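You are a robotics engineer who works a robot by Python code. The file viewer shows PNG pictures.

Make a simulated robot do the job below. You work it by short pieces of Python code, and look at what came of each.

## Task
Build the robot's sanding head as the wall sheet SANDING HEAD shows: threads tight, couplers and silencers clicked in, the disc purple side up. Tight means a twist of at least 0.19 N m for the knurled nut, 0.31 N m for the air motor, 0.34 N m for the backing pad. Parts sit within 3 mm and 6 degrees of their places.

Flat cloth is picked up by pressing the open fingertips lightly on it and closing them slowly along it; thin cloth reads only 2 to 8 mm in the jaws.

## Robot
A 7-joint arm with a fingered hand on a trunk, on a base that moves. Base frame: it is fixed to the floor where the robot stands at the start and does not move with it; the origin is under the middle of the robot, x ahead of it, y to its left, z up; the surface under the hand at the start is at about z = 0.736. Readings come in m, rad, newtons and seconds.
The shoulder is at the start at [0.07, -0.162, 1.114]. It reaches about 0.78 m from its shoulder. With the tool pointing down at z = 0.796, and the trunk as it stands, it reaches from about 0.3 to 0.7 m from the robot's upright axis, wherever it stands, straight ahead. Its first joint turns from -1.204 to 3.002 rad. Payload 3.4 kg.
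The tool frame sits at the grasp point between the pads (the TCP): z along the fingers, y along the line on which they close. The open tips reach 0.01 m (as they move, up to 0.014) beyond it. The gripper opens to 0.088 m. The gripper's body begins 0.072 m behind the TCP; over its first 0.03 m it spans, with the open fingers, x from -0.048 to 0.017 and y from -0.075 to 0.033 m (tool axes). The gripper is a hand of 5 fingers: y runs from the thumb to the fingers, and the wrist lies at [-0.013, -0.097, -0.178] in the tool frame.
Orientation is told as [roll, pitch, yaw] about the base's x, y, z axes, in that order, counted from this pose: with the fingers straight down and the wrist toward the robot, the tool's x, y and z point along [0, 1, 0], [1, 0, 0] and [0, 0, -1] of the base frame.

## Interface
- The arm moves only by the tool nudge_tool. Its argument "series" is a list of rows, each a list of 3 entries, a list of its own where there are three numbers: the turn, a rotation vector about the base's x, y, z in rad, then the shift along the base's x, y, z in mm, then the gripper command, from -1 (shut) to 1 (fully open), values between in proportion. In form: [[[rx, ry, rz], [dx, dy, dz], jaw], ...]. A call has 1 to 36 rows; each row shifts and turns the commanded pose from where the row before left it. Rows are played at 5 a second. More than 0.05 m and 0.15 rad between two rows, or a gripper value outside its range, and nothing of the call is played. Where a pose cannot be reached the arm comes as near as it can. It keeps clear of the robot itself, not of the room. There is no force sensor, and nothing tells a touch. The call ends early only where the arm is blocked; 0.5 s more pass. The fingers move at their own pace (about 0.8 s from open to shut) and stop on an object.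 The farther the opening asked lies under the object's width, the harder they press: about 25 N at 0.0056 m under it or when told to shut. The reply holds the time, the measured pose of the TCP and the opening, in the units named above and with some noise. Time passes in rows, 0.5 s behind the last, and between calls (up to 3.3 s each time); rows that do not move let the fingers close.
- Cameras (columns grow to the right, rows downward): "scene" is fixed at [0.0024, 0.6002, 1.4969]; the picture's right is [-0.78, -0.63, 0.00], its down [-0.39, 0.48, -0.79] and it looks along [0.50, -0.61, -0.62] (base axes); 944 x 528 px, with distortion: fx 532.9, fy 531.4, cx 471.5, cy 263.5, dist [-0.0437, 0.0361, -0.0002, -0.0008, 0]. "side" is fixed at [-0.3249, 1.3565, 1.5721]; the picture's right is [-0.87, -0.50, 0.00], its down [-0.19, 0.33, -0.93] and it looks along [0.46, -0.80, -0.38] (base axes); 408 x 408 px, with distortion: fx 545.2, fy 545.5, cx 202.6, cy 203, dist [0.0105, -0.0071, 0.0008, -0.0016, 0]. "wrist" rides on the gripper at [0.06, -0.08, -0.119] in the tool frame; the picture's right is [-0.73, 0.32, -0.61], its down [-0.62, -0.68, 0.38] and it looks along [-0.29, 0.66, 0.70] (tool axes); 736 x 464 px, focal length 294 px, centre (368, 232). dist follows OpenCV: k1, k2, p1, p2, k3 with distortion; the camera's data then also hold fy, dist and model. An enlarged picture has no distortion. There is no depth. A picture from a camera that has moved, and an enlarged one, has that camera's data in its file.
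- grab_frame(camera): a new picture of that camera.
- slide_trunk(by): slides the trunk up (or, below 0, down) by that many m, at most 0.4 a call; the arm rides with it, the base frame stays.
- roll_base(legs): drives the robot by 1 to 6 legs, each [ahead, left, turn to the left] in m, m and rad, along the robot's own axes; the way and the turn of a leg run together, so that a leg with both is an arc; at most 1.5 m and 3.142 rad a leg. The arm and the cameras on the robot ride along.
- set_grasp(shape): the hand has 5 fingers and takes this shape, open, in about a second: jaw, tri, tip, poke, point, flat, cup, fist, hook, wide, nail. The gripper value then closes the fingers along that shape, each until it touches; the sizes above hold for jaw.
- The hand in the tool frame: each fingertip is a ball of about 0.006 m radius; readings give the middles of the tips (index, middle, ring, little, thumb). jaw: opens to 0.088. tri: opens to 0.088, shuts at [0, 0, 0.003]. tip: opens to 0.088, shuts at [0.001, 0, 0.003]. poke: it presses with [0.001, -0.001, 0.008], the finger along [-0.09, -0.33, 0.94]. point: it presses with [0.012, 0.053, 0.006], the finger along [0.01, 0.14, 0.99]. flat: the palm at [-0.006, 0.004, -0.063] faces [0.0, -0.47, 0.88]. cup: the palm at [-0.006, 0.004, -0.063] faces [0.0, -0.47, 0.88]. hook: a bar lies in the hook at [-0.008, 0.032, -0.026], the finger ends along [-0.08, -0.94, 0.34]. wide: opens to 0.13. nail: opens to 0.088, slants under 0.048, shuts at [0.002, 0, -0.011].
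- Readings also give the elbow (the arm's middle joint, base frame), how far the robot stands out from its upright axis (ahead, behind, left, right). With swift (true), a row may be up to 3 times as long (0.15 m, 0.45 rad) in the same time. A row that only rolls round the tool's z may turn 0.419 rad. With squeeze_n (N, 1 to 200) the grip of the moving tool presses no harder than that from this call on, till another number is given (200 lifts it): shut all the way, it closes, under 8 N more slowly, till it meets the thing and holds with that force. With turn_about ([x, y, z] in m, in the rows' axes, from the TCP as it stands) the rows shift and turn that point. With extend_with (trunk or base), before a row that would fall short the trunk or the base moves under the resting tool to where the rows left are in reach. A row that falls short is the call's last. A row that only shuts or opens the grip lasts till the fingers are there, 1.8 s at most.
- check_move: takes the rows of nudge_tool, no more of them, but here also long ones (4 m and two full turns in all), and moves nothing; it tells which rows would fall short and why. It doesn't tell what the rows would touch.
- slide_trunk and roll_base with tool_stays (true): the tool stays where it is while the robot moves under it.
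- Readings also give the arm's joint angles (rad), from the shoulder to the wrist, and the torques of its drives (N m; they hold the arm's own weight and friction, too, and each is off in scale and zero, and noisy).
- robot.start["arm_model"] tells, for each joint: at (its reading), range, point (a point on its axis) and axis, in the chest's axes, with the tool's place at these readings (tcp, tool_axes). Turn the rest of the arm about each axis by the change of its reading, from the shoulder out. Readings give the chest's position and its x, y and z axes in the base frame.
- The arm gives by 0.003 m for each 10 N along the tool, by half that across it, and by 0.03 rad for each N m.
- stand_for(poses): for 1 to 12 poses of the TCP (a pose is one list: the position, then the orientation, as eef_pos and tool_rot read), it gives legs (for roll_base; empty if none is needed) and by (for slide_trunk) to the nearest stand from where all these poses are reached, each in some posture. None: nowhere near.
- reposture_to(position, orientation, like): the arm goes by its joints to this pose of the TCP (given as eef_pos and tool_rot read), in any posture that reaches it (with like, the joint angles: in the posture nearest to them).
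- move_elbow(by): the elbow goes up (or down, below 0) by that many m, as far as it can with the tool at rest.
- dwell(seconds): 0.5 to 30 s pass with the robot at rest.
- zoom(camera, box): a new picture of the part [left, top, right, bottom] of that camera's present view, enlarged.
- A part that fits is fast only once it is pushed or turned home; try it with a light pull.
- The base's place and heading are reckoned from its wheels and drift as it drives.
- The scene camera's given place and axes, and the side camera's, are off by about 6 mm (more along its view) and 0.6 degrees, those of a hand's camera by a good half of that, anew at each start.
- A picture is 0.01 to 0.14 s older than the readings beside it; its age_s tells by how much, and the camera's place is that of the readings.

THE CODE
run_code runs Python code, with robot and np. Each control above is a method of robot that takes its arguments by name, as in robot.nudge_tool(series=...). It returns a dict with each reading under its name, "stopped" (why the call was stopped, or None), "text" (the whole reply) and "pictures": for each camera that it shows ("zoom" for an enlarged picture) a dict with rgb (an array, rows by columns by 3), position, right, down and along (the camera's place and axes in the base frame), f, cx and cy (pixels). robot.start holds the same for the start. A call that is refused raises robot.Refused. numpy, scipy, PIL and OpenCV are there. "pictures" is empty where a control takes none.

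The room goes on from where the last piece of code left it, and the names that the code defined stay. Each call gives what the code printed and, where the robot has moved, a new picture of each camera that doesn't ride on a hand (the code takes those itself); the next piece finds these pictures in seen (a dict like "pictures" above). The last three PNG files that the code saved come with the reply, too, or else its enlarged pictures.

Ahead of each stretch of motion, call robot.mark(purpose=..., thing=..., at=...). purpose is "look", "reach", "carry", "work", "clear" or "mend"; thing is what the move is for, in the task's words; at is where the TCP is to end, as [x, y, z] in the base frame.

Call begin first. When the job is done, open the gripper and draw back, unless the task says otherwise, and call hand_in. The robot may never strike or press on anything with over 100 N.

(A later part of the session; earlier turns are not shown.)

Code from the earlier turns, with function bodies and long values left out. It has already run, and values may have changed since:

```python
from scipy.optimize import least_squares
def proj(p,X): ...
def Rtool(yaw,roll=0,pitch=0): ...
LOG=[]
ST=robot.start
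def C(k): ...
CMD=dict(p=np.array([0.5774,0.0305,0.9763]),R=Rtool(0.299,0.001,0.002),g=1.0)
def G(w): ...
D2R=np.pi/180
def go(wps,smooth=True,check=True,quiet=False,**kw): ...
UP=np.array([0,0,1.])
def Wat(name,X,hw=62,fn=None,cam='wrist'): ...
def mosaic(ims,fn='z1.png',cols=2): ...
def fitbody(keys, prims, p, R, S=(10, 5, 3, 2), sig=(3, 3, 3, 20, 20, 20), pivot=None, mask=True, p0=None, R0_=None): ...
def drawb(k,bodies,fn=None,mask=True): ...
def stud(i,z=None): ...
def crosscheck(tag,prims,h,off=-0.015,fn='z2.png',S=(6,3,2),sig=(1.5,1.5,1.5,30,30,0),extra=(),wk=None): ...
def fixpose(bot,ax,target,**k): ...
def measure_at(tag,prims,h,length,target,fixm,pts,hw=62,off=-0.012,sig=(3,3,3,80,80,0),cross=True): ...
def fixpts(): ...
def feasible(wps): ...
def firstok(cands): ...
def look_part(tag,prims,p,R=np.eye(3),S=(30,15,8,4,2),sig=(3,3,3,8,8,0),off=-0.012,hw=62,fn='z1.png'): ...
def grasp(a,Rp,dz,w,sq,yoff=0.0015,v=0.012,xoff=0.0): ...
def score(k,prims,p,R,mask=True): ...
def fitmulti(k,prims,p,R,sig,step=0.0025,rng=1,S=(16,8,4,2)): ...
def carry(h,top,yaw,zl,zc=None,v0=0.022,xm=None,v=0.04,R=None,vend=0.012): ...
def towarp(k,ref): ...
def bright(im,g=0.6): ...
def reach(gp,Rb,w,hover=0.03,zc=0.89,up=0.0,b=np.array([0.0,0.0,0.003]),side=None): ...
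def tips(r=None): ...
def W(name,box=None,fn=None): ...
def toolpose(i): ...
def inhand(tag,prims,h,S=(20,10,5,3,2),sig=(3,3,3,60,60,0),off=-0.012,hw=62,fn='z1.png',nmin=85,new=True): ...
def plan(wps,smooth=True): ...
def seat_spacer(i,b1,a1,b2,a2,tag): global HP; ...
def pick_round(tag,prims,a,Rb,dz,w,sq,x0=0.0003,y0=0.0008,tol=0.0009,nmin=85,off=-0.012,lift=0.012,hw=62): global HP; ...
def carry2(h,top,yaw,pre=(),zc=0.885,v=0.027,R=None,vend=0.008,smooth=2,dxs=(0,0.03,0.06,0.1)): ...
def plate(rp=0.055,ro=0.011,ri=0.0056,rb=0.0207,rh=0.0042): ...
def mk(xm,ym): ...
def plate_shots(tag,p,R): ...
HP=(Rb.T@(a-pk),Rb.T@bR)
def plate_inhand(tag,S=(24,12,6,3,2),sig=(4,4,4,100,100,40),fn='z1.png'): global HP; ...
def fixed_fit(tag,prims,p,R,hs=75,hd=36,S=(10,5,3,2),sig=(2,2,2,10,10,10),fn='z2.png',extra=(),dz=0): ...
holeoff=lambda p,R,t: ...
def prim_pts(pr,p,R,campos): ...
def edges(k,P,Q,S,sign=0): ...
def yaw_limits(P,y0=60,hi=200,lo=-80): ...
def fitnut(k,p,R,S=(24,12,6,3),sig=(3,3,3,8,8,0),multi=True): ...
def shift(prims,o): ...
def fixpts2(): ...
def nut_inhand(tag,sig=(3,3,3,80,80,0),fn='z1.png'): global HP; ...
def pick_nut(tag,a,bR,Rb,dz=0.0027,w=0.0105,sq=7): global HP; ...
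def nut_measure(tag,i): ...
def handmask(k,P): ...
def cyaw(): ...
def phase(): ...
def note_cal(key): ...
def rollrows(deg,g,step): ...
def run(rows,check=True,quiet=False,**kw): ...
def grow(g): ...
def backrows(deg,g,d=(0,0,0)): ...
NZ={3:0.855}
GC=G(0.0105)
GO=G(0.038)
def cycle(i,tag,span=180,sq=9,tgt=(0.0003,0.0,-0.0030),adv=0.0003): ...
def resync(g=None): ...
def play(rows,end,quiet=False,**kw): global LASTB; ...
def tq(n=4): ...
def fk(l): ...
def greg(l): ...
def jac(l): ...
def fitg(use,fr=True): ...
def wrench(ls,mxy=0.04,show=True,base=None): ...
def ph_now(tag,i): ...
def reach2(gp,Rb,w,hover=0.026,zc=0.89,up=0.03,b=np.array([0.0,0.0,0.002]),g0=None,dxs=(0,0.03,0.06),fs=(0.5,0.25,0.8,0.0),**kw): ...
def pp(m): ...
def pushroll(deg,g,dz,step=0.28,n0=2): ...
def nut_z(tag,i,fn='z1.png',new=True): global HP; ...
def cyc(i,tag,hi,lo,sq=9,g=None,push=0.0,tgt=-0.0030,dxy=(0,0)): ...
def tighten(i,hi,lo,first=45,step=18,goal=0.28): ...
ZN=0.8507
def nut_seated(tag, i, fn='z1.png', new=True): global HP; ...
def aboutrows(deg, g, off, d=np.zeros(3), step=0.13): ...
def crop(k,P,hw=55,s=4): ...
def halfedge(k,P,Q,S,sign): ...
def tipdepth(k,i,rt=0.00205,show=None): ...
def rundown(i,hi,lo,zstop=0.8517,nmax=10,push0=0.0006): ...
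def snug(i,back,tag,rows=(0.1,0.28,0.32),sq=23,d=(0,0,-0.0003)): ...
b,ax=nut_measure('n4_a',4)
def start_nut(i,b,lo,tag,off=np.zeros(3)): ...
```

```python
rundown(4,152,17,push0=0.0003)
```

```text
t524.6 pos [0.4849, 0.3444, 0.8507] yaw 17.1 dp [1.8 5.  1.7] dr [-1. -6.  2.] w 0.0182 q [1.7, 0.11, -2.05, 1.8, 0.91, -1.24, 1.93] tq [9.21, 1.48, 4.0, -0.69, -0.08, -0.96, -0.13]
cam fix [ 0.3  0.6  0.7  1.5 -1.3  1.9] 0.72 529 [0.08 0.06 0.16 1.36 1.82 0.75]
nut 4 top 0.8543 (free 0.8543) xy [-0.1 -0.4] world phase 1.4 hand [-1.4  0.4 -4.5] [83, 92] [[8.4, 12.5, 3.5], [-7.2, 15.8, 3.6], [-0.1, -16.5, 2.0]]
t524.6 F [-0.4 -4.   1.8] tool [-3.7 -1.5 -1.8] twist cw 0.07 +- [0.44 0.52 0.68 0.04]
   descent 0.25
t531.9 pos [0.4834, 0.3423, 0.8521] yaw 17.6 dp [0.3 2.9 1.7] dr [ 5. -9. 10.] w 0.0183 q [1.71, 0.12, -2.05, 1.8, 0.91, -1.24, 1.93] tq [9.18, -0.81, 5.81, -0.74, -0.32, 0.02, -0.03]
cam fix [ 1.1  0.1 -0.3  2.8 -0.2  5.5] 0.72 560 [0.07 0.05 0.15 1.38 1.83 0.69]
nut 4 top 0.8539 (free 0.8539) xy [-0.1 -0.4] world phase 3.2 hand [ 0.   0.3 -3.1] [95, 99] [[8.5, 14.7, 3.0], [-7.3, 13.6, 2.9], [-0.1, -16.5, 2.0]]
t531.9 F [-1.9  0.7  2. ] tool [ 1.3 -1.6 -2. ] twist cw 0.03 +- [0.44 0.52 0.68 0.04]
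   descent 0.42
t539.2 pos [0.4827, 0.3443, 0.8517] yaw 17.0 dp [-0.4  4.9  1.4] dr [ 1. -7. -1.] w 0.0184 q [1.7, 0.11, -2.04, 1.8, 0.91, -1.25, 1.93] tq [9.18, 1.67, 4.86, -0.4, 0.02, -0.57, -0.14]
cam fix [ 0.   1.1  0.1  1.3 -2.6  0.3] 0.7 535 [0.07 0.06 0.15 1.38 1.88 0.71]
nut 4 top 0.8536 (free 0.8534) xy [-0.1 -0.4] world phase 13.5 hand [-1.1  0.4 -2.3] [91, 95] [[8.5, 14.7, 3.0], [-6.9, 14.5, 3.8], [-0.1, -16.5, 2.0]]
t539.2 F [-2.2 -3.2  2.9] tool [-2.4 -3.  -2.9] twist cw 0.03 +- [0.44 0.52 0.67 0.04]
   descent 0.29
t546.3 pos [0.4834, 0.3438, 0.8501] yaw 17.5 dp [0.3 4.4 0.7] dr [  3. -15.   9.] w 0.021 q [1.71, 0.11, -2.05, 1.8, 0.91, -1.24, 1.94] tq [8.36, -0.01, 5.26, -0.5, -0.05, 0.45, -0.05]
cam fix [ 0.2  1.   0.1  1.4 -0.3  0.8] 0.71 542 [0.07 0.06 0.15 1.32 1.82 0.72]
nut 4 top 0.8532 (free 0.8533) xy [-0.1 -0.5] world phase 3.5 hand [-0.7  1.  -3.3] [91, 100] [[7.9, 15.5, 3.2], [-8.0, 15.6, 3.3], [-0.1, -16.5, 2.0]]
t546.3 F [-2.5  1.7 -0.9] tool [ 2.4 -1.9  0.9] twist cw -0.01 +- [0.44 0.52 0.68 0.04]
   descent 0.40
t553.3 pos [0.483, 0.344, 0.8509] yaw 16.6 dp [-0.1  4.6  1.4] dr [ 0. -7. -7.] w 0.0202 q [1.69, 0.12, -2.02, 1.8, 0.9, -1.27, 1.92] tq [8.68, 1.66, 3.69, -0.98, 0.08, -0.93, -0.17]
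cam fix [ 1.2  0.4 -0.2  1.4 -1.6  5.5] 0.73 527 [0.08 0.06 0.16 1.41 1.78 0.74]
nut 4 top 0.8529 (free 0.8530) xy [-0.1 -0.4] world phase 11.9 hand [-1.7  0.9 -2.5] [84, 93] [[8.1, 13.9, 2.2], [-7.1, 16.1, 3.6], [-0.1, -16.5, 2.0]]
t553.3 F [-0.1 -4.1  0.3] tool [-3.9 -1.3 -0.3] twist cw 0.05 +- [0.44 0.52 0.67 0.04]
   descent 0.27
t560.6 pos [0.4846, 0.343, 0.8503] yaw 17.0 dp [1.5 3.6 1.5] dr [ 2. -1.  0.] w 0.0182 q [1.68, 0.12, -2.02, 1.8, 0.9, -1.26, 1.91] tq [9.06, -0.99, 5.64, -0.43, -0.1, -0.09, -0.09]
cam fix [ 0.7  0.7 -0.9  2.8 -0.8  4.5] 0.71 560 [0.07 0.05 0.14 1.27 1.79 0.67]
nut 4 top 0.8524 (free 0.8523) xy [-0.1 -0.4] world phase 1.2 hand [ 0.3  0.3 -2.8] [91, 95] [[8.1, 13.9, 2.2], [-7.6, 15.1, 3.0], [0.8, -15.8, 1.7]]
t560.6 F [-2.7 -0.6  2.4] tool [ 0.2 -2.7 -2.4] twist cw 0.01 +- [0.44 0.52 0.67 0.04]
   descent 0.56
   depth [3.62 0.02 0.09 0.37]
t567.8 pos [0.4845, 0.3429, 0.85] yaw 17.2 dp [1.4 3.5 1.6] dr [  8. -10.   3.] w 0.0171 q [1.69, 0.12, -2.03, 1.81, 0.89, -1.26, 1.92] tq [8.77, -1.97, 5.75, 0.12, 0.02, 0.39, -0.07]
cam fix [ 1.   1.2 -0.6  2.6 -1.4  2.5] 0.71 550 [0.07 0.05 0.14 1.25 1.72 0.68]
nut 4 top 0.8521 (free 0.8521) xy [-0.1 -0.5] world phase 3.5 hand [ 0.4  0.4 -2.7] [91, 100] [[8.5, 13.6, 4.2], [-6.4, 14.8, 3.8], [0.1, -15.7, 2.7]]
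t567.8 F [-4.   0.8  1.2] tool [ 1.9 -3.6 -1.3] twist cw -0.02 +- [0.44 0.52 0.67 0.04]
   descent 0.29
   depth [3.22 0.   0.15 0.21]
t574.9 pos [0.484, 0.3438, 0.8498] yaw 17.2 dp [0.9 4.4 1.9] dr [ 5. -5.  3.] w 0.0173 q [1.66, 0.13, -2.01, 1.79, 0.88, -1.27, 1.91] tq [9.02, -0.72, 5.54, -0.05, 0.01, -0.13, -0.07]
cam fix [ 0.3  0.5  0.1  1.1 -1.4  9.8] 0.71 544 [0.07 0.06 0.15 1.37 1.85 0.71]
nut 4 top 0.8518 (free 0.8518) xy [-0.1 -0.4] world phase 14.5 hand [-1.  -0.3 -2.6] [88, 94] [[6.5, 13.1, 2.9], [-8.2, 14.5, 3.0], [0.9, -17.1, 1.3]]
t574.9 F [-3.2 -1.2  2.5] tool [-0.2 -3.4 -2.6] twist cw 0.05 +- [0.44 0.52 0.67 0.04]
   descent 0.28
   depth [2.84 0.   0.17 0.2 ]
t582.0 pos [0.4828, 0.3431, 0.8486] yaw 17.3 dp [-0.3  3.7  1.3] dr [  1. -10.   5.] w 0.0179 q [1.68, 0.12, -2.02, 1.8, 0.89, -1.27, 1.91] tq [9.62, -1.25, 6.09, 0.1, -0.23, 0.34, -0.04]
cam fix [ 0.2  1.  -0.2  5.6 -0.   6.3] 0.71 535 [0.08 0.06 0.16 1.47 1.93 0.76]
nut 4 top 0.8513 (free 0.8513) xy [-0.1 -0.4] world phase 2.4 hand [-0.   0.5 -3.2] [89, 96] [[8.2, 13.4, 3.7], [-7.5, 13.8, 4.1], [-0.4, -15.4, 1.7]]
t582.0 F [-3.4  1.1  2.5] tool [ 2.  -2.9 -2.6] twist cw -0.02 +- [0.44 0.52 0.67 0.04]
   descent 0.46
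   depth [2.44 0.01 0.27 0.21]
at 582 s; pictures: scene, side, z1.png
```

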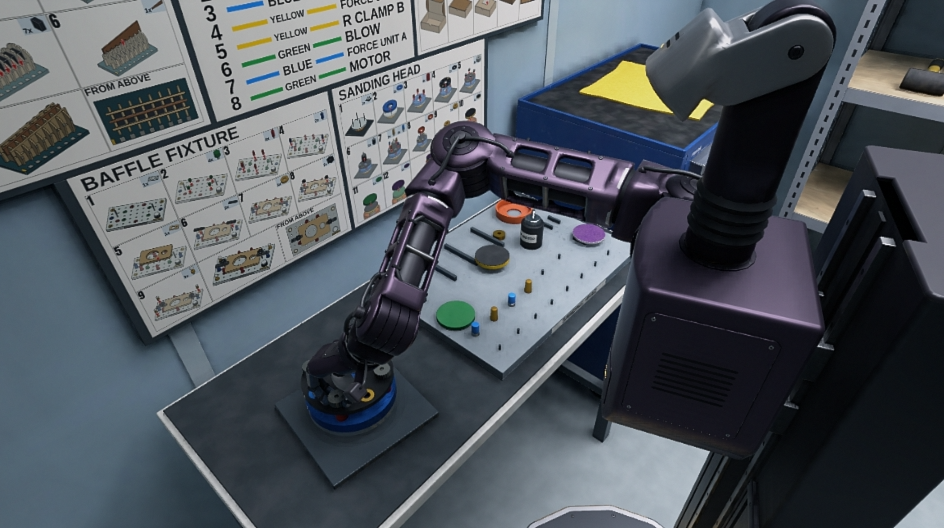

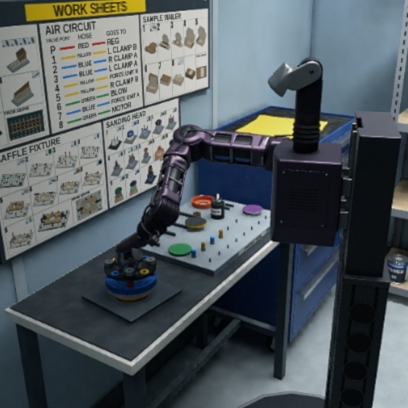

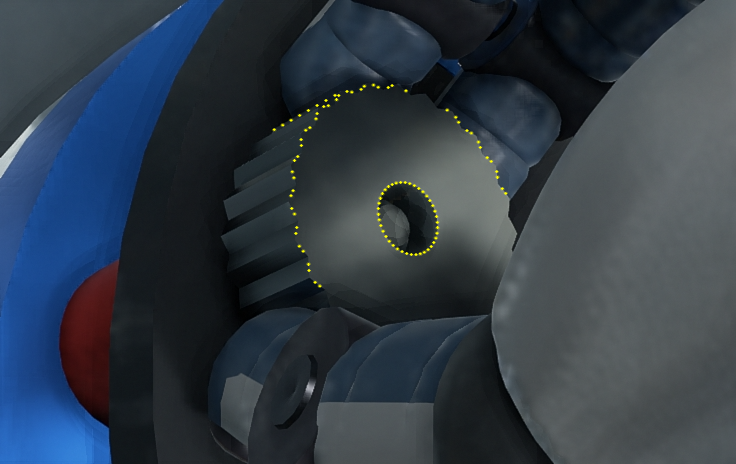

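```python
cyc(4,'n4_s',152,17,sq=12,dxy=(-0.0004,0));dep=tipdepth('n4_s',4);print(np.round(dep,3))
ang=float(np.clip((dep[0]-1.78)*360+3,60,105));print(ang)
run(backrows(135,GO,(0,0,-0.0003))+grow(GC)+rollrows(-ang,GC,0.28),squeeze_n=16);wrench(LOG[-1]);nut_seated('n4_t',4);print(np.round(tipdepth('n4_t',4),3))
```

```text
t589.1 pos [0.4838, 0.3443, 0.8478] yaw 17.3 dp [1.1 4.9 0.5] dr [ 6. -6.  5.] w 0.0161 q [1.66, 0.13, -2.02, 1.8, 0.88, -1.26, 1.91] tq [8.8, 0.5, 4.27, -0.39, 0.12, -0.58, -0.11]
cam fix [ 1.9  0.9 -0.5  3.9 -1.9 13.8] 0.73 531 [0.08 0.06 0.16 1.43 1.8  0.72]
nut 4 top 0.8511 (free 0.8509) xy [-0.1 -0.4] world phase 13.8 hand [-0.9  0.1 -3.1] [90, 94] [[8.6, 12.7, 4.3], [-8.2, 14.8, 2.8], [1.0, -15.7, 1.7]]
t589.1 F [-1.6 -3.1  0.8] tool [-2.4 -2.4 -0.9] twist cw 0.08 +- [0.44 0.52 0.67 0.04]
   descent 0.27
[2.073 0.037 0.155 0.146]
105.0
t595.5 pos [0.4837, 0.3416, 0.8468] yaw 47.3 dp [ 1.   2.2 -0.2] dr [ 2. -3.  6.] w 0.02 q [1.68, 0.26, -2.04, 1.84, 0.83, -0.89, 1.43] tq [9.45, -0.61, 6.0, -0.14, -0.27, 0.36, -0.02]
t595.5 F [-1.7  0.7  1.8] tool [ 1.7 -0.6 -1.8] twist cw 0.00 +- [0.43 0.71 0.76 0.04]
cam fix [ 1.3 -0.3 -1.2  0.8  0.2  8.5] 0.7 639 [0.09 0.04 0.17 1.31 0.95 0.53]
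nut 4 free z 0.8505 xy [-0.2 -0.7] world phase 7.1 hand [-0.2  0.6 -3.4] [90, 97] [[8.5, 14.2, 3.2], [-7.2, 14.9, 2.7], [-1.2, -14.4, 0.8]]
[1.776 0.041 0.253 0.12 ]
at 596 s; pictures: scene, side, z1.png
```

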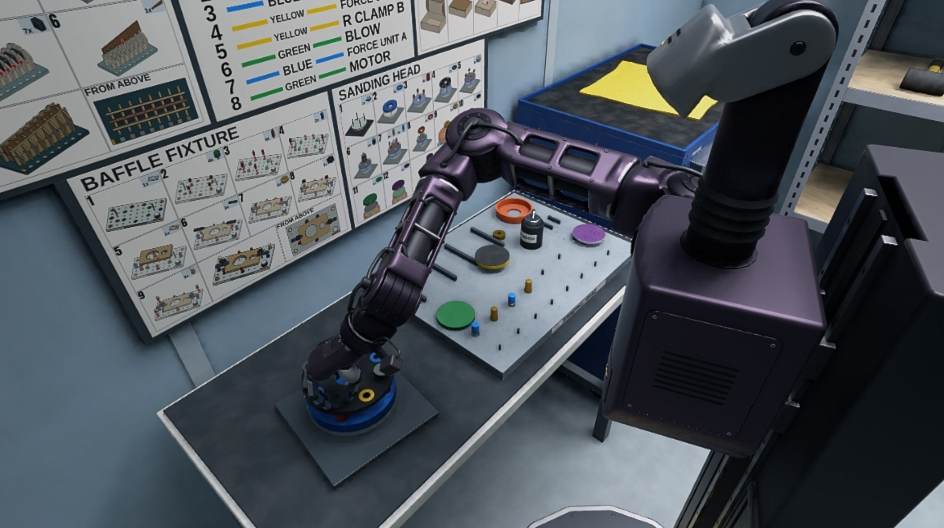

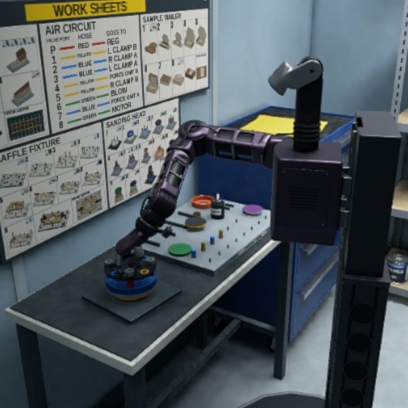

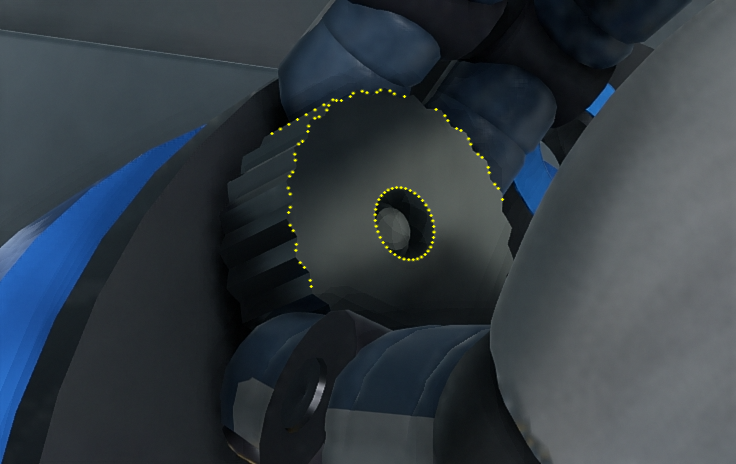

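```python
run([[[0.,0.,-a],[0.,0.,0.],GC] for a in (0.2,0.33)],squeeze_n=20);t=-wrench(LOG[-1])[5];print(tips());nut_seated('n4_v',4);print(np.round(tipdepth('n4_v',4),3))
```

```text
t596.5 pos [0.4842, 0.3425, 0.8478] yaw 16.7 dp [1.5 3.1 0.8] dr [ 2. -3.  2.] w 0.0182 q [1.67, 0.12, -2.01, 1.8, 0.89, -1.27, 1.91] tq [9.55, 1.31, 4.66, -0.76, -0.26, -0.89, -0.02]
t596.5 F [-0.2 -2.9  2.5] tool [-2.8 -1.  -2.5] twist cw 0.16 +- [0.44 0.52 0.67 0.04]
[[6.7, 13.9, 2.8], [-8.1, 14.9, 3.3], [-2.0, -15.8, 1.6]]
cam fix [-0.7  0.7  0.1  0.5  0.1  2.6] 0.69 546 [0.07 0.05 0.14 1.24 1.73 0.69]
nut 4 free z 0.8507 xy [-0.  -0.5] world phase 10.9 hand [-0.8  0.9 -2.5] [93, 96] [[6.7, 13.9, 2.8], [-8.1, 14.9, 3.3], [-2.0, -15.8, 1.6]]
[1.728 0.034 0.211 0.126]
at 597 s; pictures: scene, side, z1.png
```

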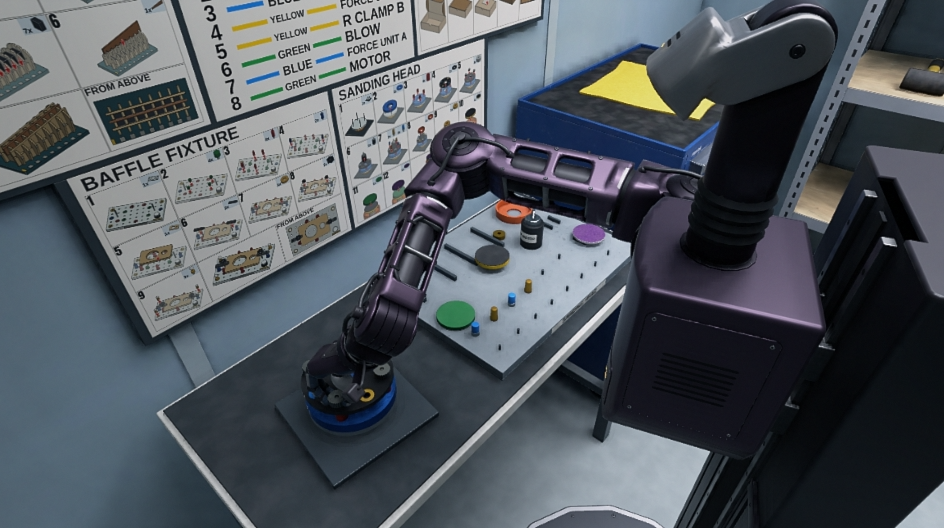

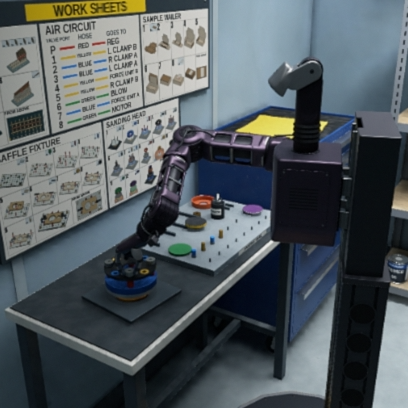

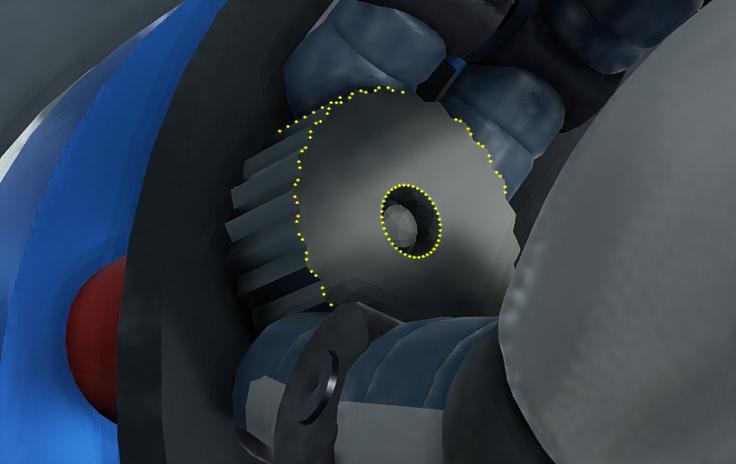

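```python
snug(4,45,'n4_w',d=(0,0,-0.0004))
```

```text
cam fix [ 1.1 -0.   0.3  1.   1.6  2.4] 0.74 544 [0.1  0.04 0.18 2.22 1.38 0.52]
nut 4 free z 0.8507 xy [-0.1 -0.7] world phase 11.6 hand [-0.3  0.8 -3.6] [84, 91] [[6.7, 13.9, 2.8], [-7.2, 15.6, 2.9], [0.4, -14.9, 2.0]]
t600.9 pos [0.4837, 0.3423, 0.8486] yaw 21.7 dp [1.  2.9 2. ] dr [ 2. -8.  2.] w 0.0154 q [1.67, 0.15, -2.02, 1.82, 0.86, -1.22, 1.85] tq [10.16, -0.39, 5.66, -0.67, -0.42, 0.15, 0.03]
t600.9 F [-1.1  1.2  1.6] tool [ 1.5 -0.5 -1.7] twist cw 0.06 +- [0.44 0.54 0.68 0.04]
[[8.0, 14.4, 2.4], [-8.9, 14.4, 3.2], [-5.7, -14.5, 2.1]]
cam fix [ 0.8  0.5 -0.3  1.4 -0.6  1.9] 0.72 589 [0.09 0.05 0.18 1.55 1.76 0.65]
nut 4 free z 0.8505 xy [-0.2 -0.5] world phase 4.2 hand [ 0.5  1.  -3.4] [93, 102] [[8.0, 14.4, 2.4], [-8.9, 14.4, 3.2], [-5.7, -14.5, 2.1]]
[1.69  0.005 0.399 0.127]
at 601 s; pictures: scene, side, z1.png
```

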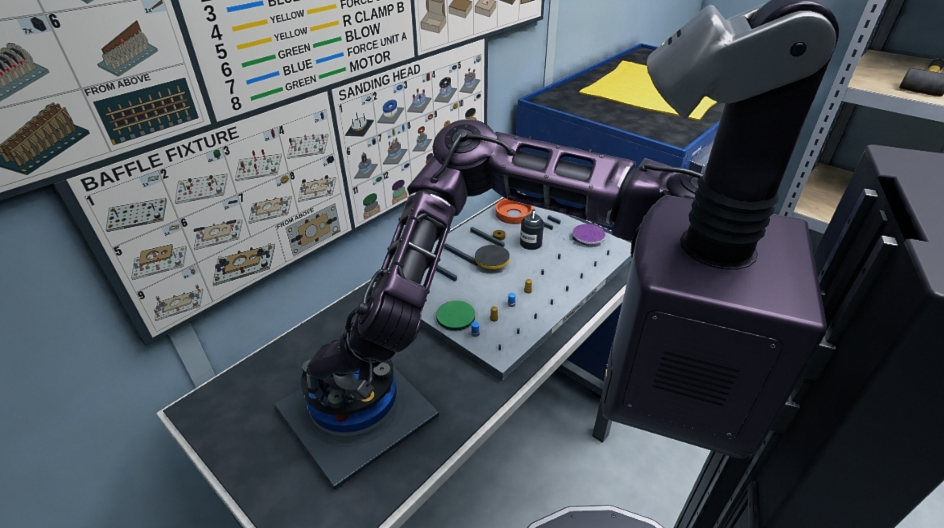

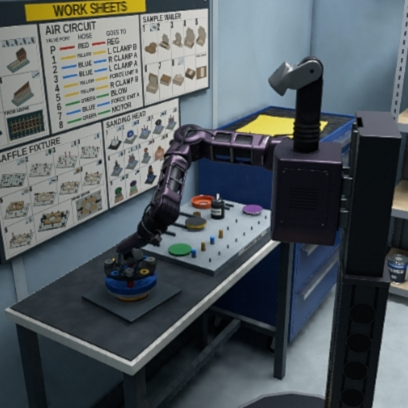

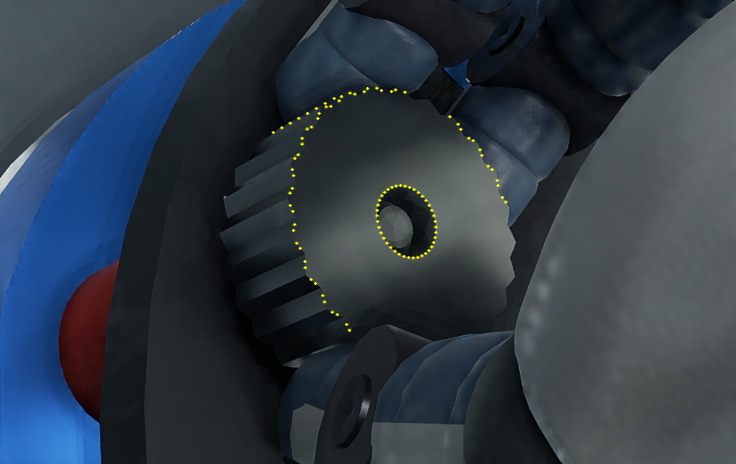

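```python
snug(4,37,'n4_x',d=tuple(Rtool(40*D2R)@np.array([0.0004,-0.0004,-0.0006])))
```

```text
cam fix [ 1.9  0.2 -0.4  2.6  1.8  3.3] 0.74 556 [0.1  0.04 0.18 2.4  1.31 0.45]
nut 4 free z 0.8508 xy [-0.  -0.6] world phase 5.0 hand [-1.5  0.4 -2.5] [79, 88] [[8.0, 11.8, 3.7], [-6.5, 16.2, 3.0], [0.1, -15.7, 2.4]]
t605.5 pos [0.4815, 0.3468, 0.8491] yaw 18.7 dp [-0.7  7.3  1.9] dr [-2. -8.  6.] w 0.0146 q [1.66, 0.13, -2.0, 1.8, 0.88, -1.27, 1.88] tq [9.37, 5.28, 2.31, -1.64, 0.21, -2.21, -0.21]
t605.5 F [ 2.2 -9.8  1.7] tool [-10.   -1.   -1.6] twist cw 0.20 +- [0.44 0.52 0.67 0.04]
[[7.2, 9.8, 2.8], [-2.9, 15.8, 3.9], [-1.4, -14.1, 1.5]]
cam fix [ 0.5  1.5 -1.9  0.3 -0.7  4. ] 0.69 538 [0.09 0.06 0.19 1.58 1.79 0.71]
nut 4 free z 0.8505 xy [-0.1 -0.5] world phase 0.5 hand [-4.5  1.5 -2.3] [58, 63] [[7.2, 9.8, 2.8], [-2.9, 15.8, 3.9], [-1.4, -14.1, 1.5]]
[1.692 0.033 0.175 0.129]
at 605 s; pictures: scene, side, z1.png
```

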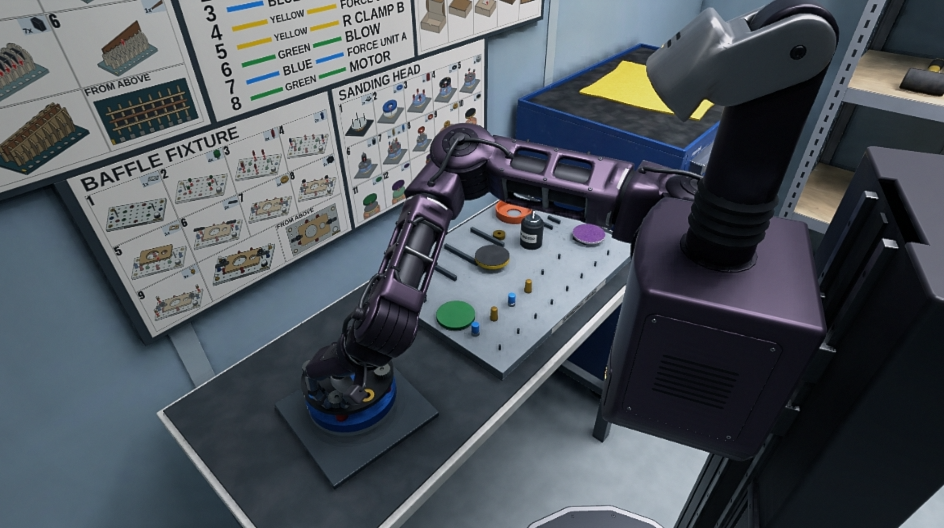

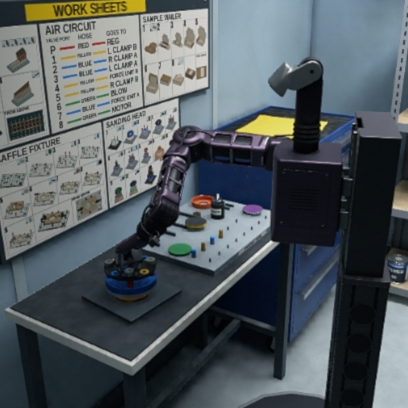

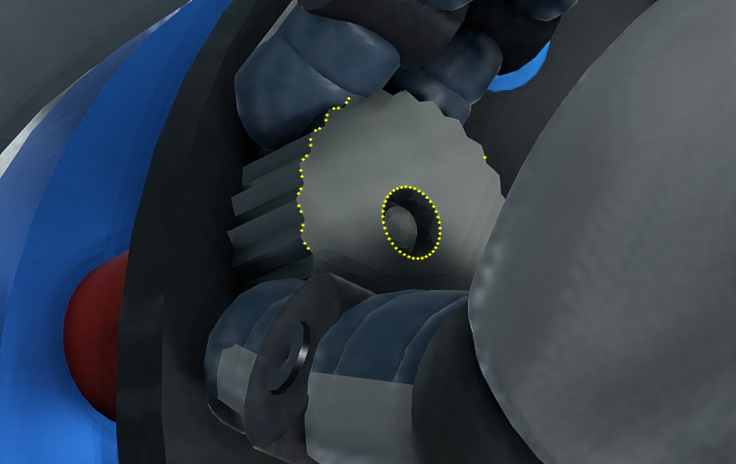

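```python
def snug2(i,tag,g=G(0.007),rows=(0.08,0.27,0.27),sq=25,pre=()):
    run(list(pre)+grow(g),squeeze_n=16,quiet=True);nut_seated(tag+'0',i);tp_=np.array(tips())
    if -0.0016<HP[0][0]<0.0008 and abs(tp_[2,0])<2.5:
        run([[[0.,0.,-a],[0.,0.,0.],g] for a in rows],squeeze_n=sq);wrench(LOG[-1]);print(tips());nut_seated(tag+'1',i);print(np.round(tipdepth(tag+'1',i),3))
snug2(4,'n4_y',pre=backrows(36,GO,tuple(Rtool(40*D2R)@np.array([-0.0007,-0.0005,0.0004]))))
```

```text
cam fix [ 2.1 -1.2 -0.2  0.  -0.5  3.4] 0.7 589 [0.1  0.04 0.18 2.08 1.19 0.55]
nut 4 free z 0.8505 xy [-0.2 -0.7] world phase 14.4 hand [-0.7  1.6 -3.2] [82, 95] [[7.2, 15.2, 2.3], [-8.6, 17.6, 3.0], [-0.5, -15.2, 1.8]]
t609.9 pos [0.4827, 0.3449, 0.8467] yaw 19.1 dp [ 0.5  6.3 -0.1] dr [ 5. -2.  4.] w 0.015 q [1.66, 0.14, -2.0, 1.81, 0.87, -1.26, 1.87] tq [9.78, 3.14, 3.13, -1.29, -0.1, -1.52, -0.04]
t609.9 F [ 1.9 -5.8  0.9] tool [-6.1 -0.1 -1. ] twist cw 0.25 +- [0.44 0.53 0.67 0.04]
[[9.1, 10.9, 1.6], [-5.7, 17.1, 3.9], [-9.5, -13.4, 0.7]]
cam fix [-0.   0.5 -1.   0.4  0.1  3.5] 0.7 554 [0.1  0.07 0.21 1.59 1.85 0.72]
nut 4 free z 0.8503 xy [-0.3 -0.5] world phase 13.1 hand [-2.6  1.7 -3.8] [81, 85] [[9.1, 10.9, 1.6], [-5.7, 17.1, 3.9], [-9.5, -13.4, 0.7]]
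[1.686 0.046 0.213 0.132]
at 610 s; pictures: scene, side, z1.png
```

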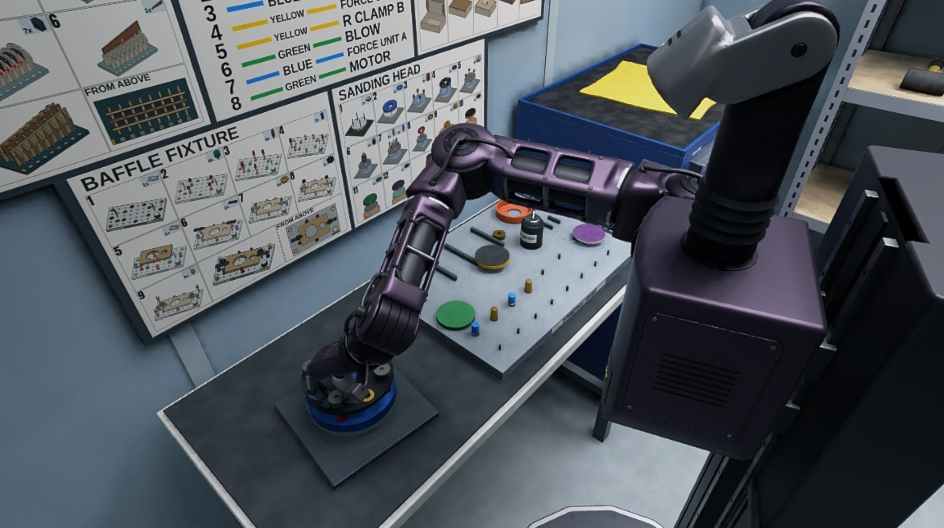

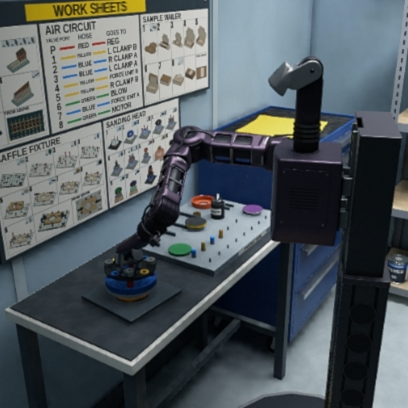

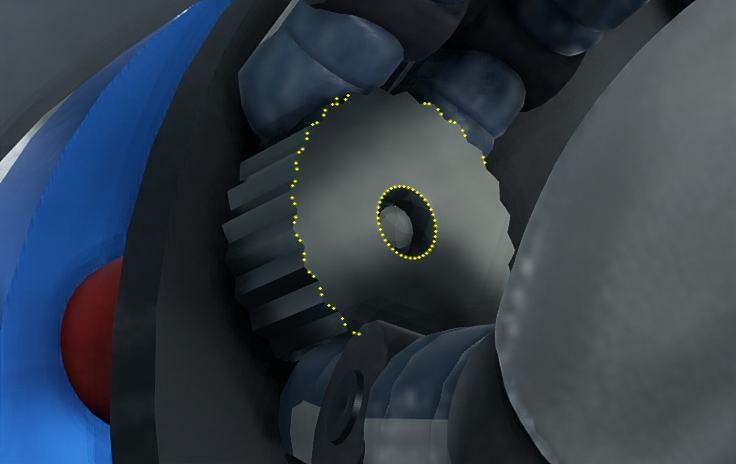

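```python
robot.mark(purpose='reach',thing='knurled nut',at=[float(v) for v in stud(1,0.848)])
TG=np.array([-0.0004,0.0013,-0.0030]);Rn=Rtool(38*D2R);pn=stud(1,ZN)+[0,-0.0004,0]-np.array([0.0017,0.0032,0.0008])-Rn@TG;pc=CMD['p'].copy()
go([dict(g=GO,n=1),dict(p=pc+0.022*UP,n=1),dict(p=np.r_[pn[:2],pc[2]+0.024],R=Rn,v=0.03),dict(p=pn+0.012*UP,n=1),dict(p=pn,v=0.007)],squeeze_n=9)
nut_seated('n1_A',1);wrench(LOG[-1]);print(np.round(tipdepth('n1_A',1),3))
```

```text
t612.9 pos [0.5633, 0.329, 0.8477] yaw 37.9 dp [1.4 2.9 0.8] dr [-1. -2. -1.] w 0.0387 q [1.66, 0.29, -2.03, 1.59, 0.95, -0.83, 1.3] tq [10.02, 0.89, 5.07, -0.85, -0.33, 0.08, -0.03]
cam fix [ 1.4  0.8 -0.5 -2.2 -2.1  0.8] 0.67 472 [0.04 0.06 0.12 2.38 2.5  0.6 ]
nut 1 free z 0.8510 xy [-0.  -0.5] world phase 7.1 hand [-0.2  0.2 -3. ] [116, 127] [[7.0, 25.5, 3.0], [-6.3, 25.6, 2.6], [0.1, -26.3, 2.2]]
t612.9 F [0.1 0.1 0. ] tool [ 0.   0.1 -0. ] twist cw 0.04 +- [0.5  0.67 0.72 0.04]
[1.886 0.026 0.113 0.166]
at 613 s; pictures: scene, side, z1.png
```

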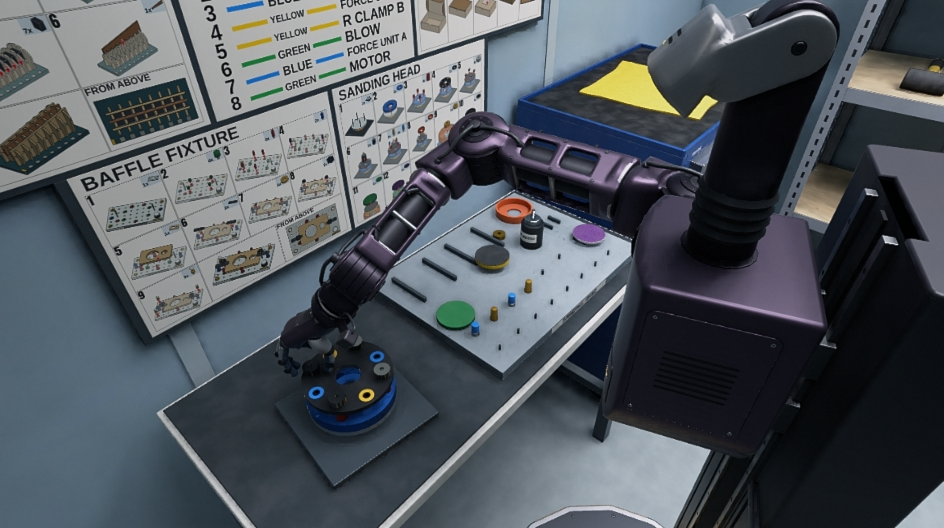

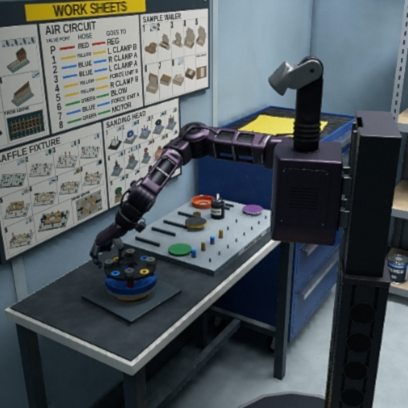

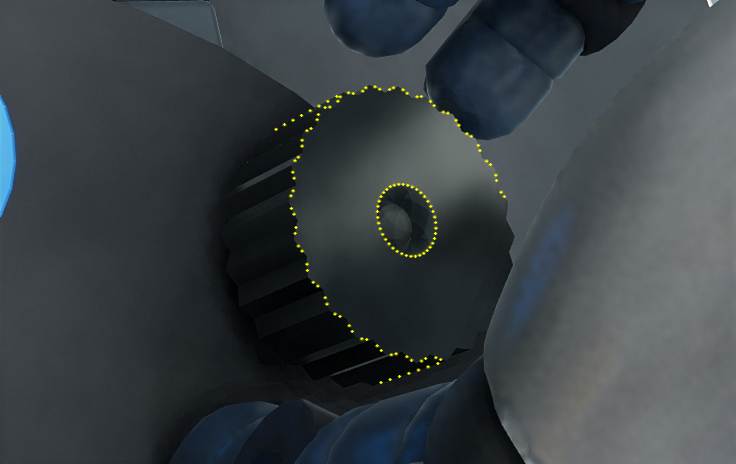

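```python
robot.mark(purpose='work',thing='knurled nut',at=[float(v) for v in stud(1,0.848)])
d=CMD['R']@np.array([0.0001,-0.0008,0])
snug2(1,'n1_B',pre=[[[0.,0.,0.],[float(v*1000) for v in d],float(GO)]])
```

```text
cam fix [ 1.3  0.4 -0.7 -0.6 -1.1  0.1] 0.69 497 [0.04 0.04 0.11 2.16 2.45 0.53]
nut 1 free z 0.8507 xy [-0.2 -0.6] world phase 6.9 hand [-0.2  0.2 -3.5] [88, 95] [[7.1, 13.6, 3.2], [-8.0, 15.3, 3.3], [-0.9, -15.7, 1.8]]
t615.5 pos [0.5641, 0.3309, 0.849] yaw 2.2 dp [2.9 5.2 2.1] dr [ 4. -6. -5.] w 0.0137 q [1.62, 0.14, -1.98, 1.52, 0.96, -1.28, 1.85] tq [10.49, -0.07, 4.53, -0.32, 0.2, -0.84, -0.09]
t615.5 F [-3.9 -4.1  3.4] tool [-3.9 -4.1 -3.4] twist cw 0.14 +- [0.47 0.48 0.62 0.04]
[[8.0, 13.9, 3.6], [-5.8, 14.7, 3.2], [-7.6, -14.0, 1.0]]
cam fix [ 0.9  0.8 -0.2 -2.9 -2.1  5.6] 0.6 461 [0.04 0.05 0.12 1.12 2.09 0.57]
nut 1 free z 0.8504 xy [-0.3 -0.1] world phase 6.4 hand [-1.2  0.  -3.8] [92, 103] [[8.0, 13.9, 3.6], [-5.8, 14.7, 3.2], [-7.6, -14.0, 1.0]]
[1.715 0.042 0.193 0.132]
at 615 s; pictures: scene, side, z1.png
```

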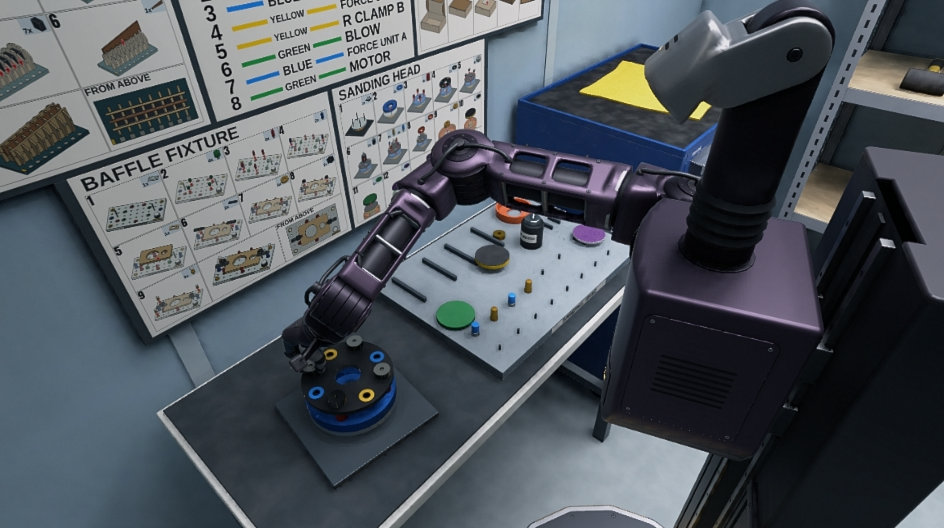

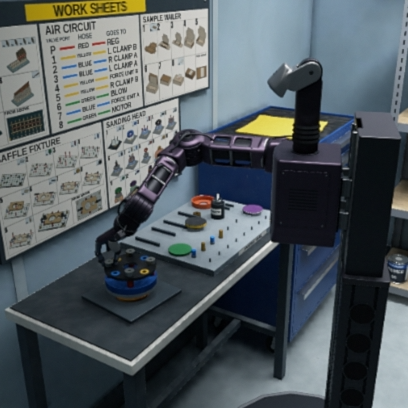

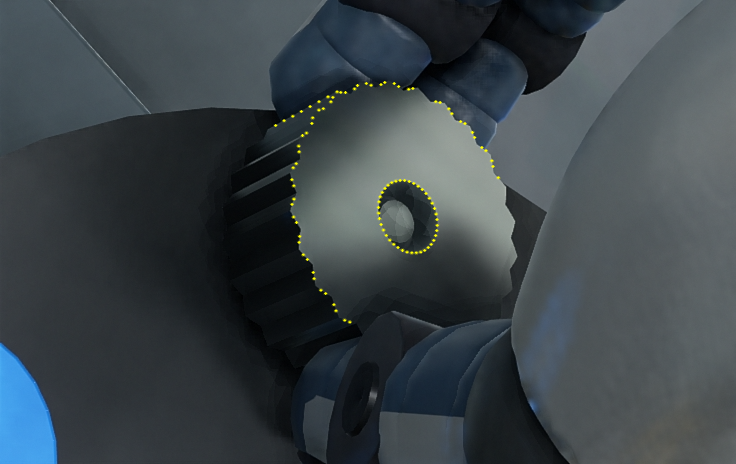

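```python
M0=np.array([0.543,-0.269,0.813])
Wat('m_s',M0-0.012*UP,40,cam='scene');Wat('m_d',M0-0.012*UP,26,cam='side')
def motor_model(rb=0.026,rc=0.0175,hc=0.014,hs=0.035,hb=0.058,rct=0.016,rs=0.0039,rst=0.003):
    return [('s',(0,0),rb,-hb+0.004,-0.005,14),('s',(0,0),rc,0.003,hc-0.003,5),('c',(0,0,hc),rct,np.arange(0,360,8)),('s',(0,0),rs,hc+0.004,hs-0.002,8),('c',(0,0,hs),rst,np.arange(0,360,15)),('n',(0,0,-hb),rb,np.arange(-70,71,6)),('n',(0,0,0),rc,np.arange(-70,71,7))]
MOT=motor_model()
mosaic([drawb(k,[(MOT,M0,np.eye(3))]) for k in ['u_mot','u_wash']],'z1.png');drawb('m_s',[(MOT,M0,np.eye(3))],'z2.png');drawb('m_d',[(MOT,M0,np.eye(3))],'z3.png');print([ (l['clock'],l['elbow']) for l in LOG if l['eef_pos'][1]<-0.2][-6:])
```

```text
[(147.2, [0.1297, -0.3152, 1.1005]), (148.3, [0.1264, -0.3162, 1.1097]), (501.6, [0.3583, -0.2372, 1.0962]), (502.7, [0.3654, -0.2274, 1.0846]), (503.8, [0.3654, -0.2274, 1.0846]), (504.9, [0.36, -0.2346, 1.0912])]
at 615 s; pictures: z1.png, z2.png, z3.png
```

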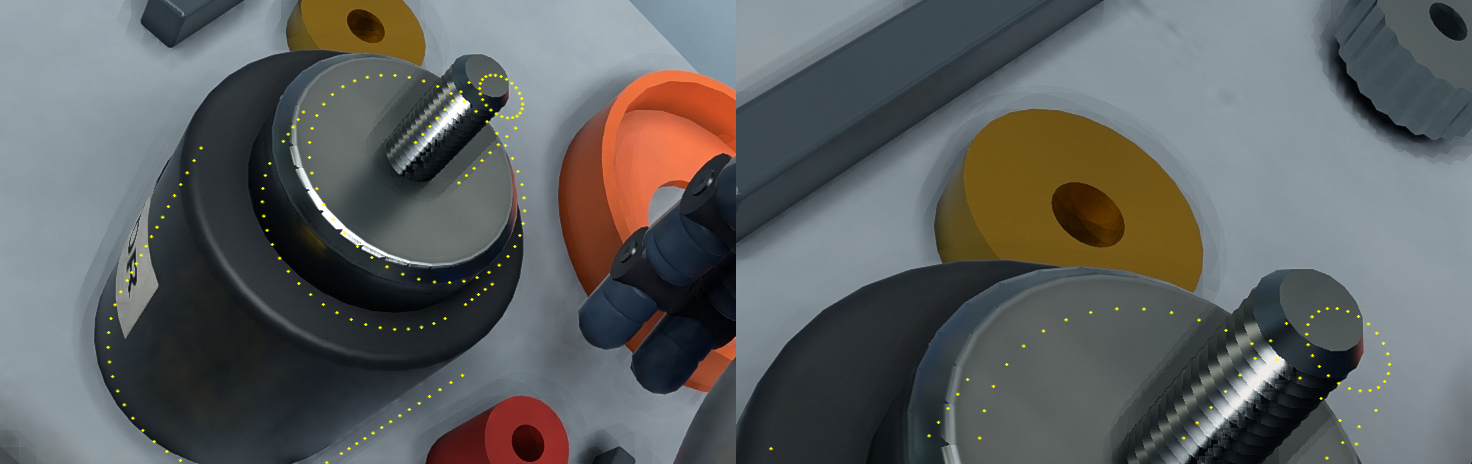

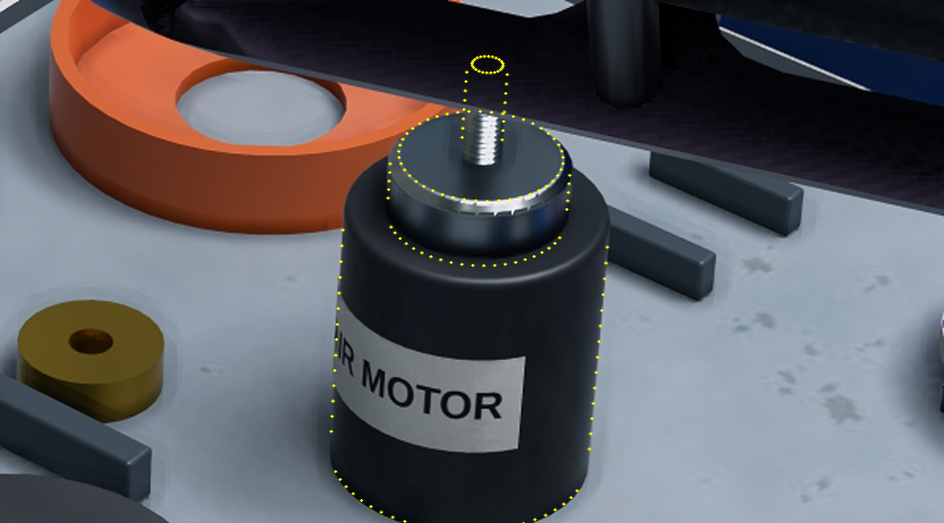

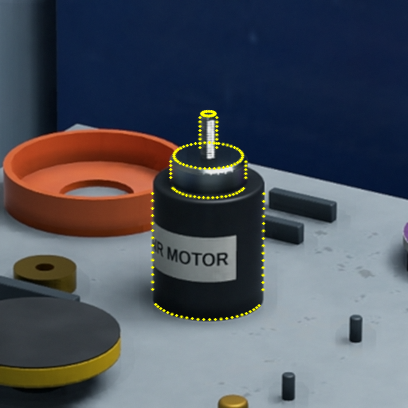

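```python
def fitshape(keys,fn,par,psig,p,ksig,S=(20,10,5,3,2),R=np.eye(3),mask=True):
    names=list(par);x0=np.array([par[n] for n in names]);ps=np.array([psig.get(n,1.0) for n in names]);cams={k:C(k) for k in keys};x=np.zeros(len(names)+3+3*len(keys))
    def get(x,j): return fn(**dict(zip(names,x0+x[:len(names)]*1e-3))),p+(x[len(names):len(names)+3]+x[len(names)+3+3*j:len(names)+6+3*j])*1e-3
    def pts(x,j):
        m,pc=get(x,j);return [(pc+L@R.T,pc+Q@R.T) for pr in m for L,Q in prim_pts(pr,pc,R,cams[keys[j]]['position'])]
    sig=np.r_[ps,[5,5,5],np.repeat(ksig,3)]
    for s in S:
        E=[]
        for j,k in enumerate(keys):
            o=[edges(k,P,Q,s)+(handmask(k,P) if mask else True,) for P,Q in pts(x,j)];E.append((np.vstack([a[0] for a in o]),np.vstack([a[1] for a in o]),np.concatenate([a[2]&a[3] for a in o])))
        fs=max(0.6,s/5)
        def er(x): return np.concatenate([((proj(cams[k],np.vstack([P for P,Q in pts(x,j)]))-E[j][0])*E[j][1]).sum(1)[E[j][2]] for j,k in enumerate(keys)])
        def res(x): e=er(x);return np.r_[np.sign(e)*np.sqrt(np.log1p((e/fs)**2))*0.35,x/sig]
        so=least_squares(res,x,max_nfev=12);x=so.x
    out=dict(zip(names,x0+x[:len(names)]*1e-3));print({k:round(v*1000,2) for k,v in out.items()},'p',np.round(p+x[len(names):len(names)+3]*1e-3,4),'off',x[len(names)+3:].round(1),'q',(abs(er(x))<1).mean().round(2))
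    return out,[get(x,j) for j in range(len(keys))]
pw,_,_=fitbody(['u_mot'],MOT,M0+[0.001,0.003,0.001],np.eye(3),S=(25,12,6,3),sig=(3,3,3,0,0,0));print(pw)
MP=dict(rb=0.026,rc=0.0175,hc=0.014,hs=0.035,hb=0.058,rct=0.016,rs=0.0039,rst=0.003)
MP,o=fitshape(['u_mot'],motor_model,MP,dict(rb=0.15),pw,[0.01],S=(10,5,3,2))
drawb('u_mot',[(o[0][0],o[0][1],np.eye(3))],'z1.png');MOT=motor_model(**MP)
pm,_,inf=fitbody(['m_s','m_d'],MOT,M0,np.eye(3),S=(10,5,3,2),sig=(3,3,3,0,0,0));print(pm,inf);drawb('m_s',[(MOT,pm,np.eye(3))],'z2.png');0
```

```text
[ 0.543  -0.2661  0.814 ]
{'rb': np.float64(25.98), 'rc': np.float64(17.29), 'hc': np.float64(13.44), 'hs': np.float64(34.6), 'hb': np.float64(58.77), 'rct': np.float64(16.03), 'rs': np.float64(3.87), 'rst': np.float64(2.97)} p [ 0.5431 -0.2661  0.8143] off [ 0. -0.  0.] q 0.75
[ 0.5433 -0.2697  0.8133] {'q': 0.6, 'n': 303, 'y': array([ 0.29, -0.71,  0.29,  0.  ,  0.  ,  0.  ]), 'sd': array([0.31, 0.53, 0.36, 0.  , 0.  , 0.  ])}
at 615 s; pictures: z1.png, z2.png
```

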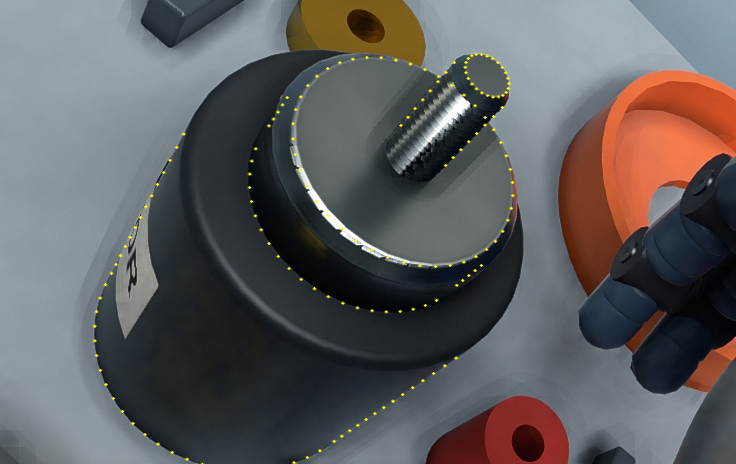

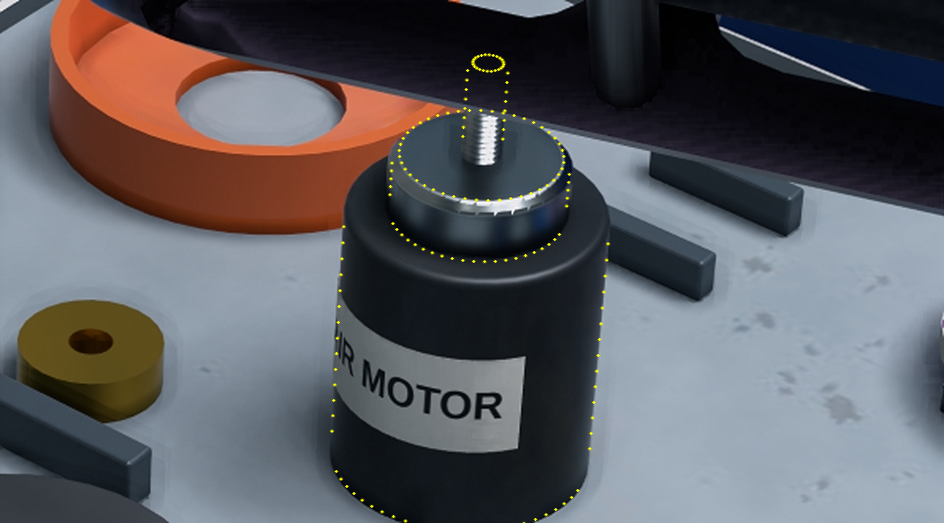

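```python
M0=pm.copy();Rb=Rtool(20*D2R);DZM=0.009
robot.mark(purpose='reach',thing='air motor',at=[float(v) for v in M0-DZM*UP])
reach2(M0-DZM*UP,Rb,0.07,hover=0.027,zc=0.905,g0=GO,squeeze_n=16,b=np.array([0.0,0.001,0.0015]))
a,bR=look_part('mo_a',MOT,M0+[0,0.003,0.001],S=(25,12,6,3,2),sig=(3,3,3,5,5,0),off=-0.005,hw=135);print(note_cal('tray'),np.array(ST['fingertips'])*1000);W('w',None,'z2.png');wrench(LOG[-1]);0
```

```text
path (0, 0.5) 22 rows
t621.3 pos [0.5413, -0.2682, 0.8322] yaw 19.9 dp [-2.   2.5  2.4] dr [-2. -2. -2.] w 0.0698 q [1.89, 1.81, -2.17, 1.59, 1.71, -0.66, -0.36] tq [2.12, -5.31, 5.73, 0.11, 0.06, 0.44, -0.05]
part [ 0.5421 -0.2673  0.8145] [-1.15 -0.56  0.2  -0.62  1.16  0.  ] 0.67 148 [0.3  0.1  0.43 1.86 3.05 0.  ]
[-0.0009  0.0018  0.0023] [[  7.6  41.2   3. ]
 [ -7.5  40.5   1.9]
 [-20.7  -5.4 -46.9]
 [-30.   -6.9 -51.7]
 [ -0.1 -42.    2.3]]
t621.3 F [-0.6 -0.1  0.8] tool [ 0.1 -0.6 -0.8] twist cw 0.02 +- [0.85 0.42 0.86 0.04]
at 621 s; pictures: scene, side, z1.png, z2.png
```

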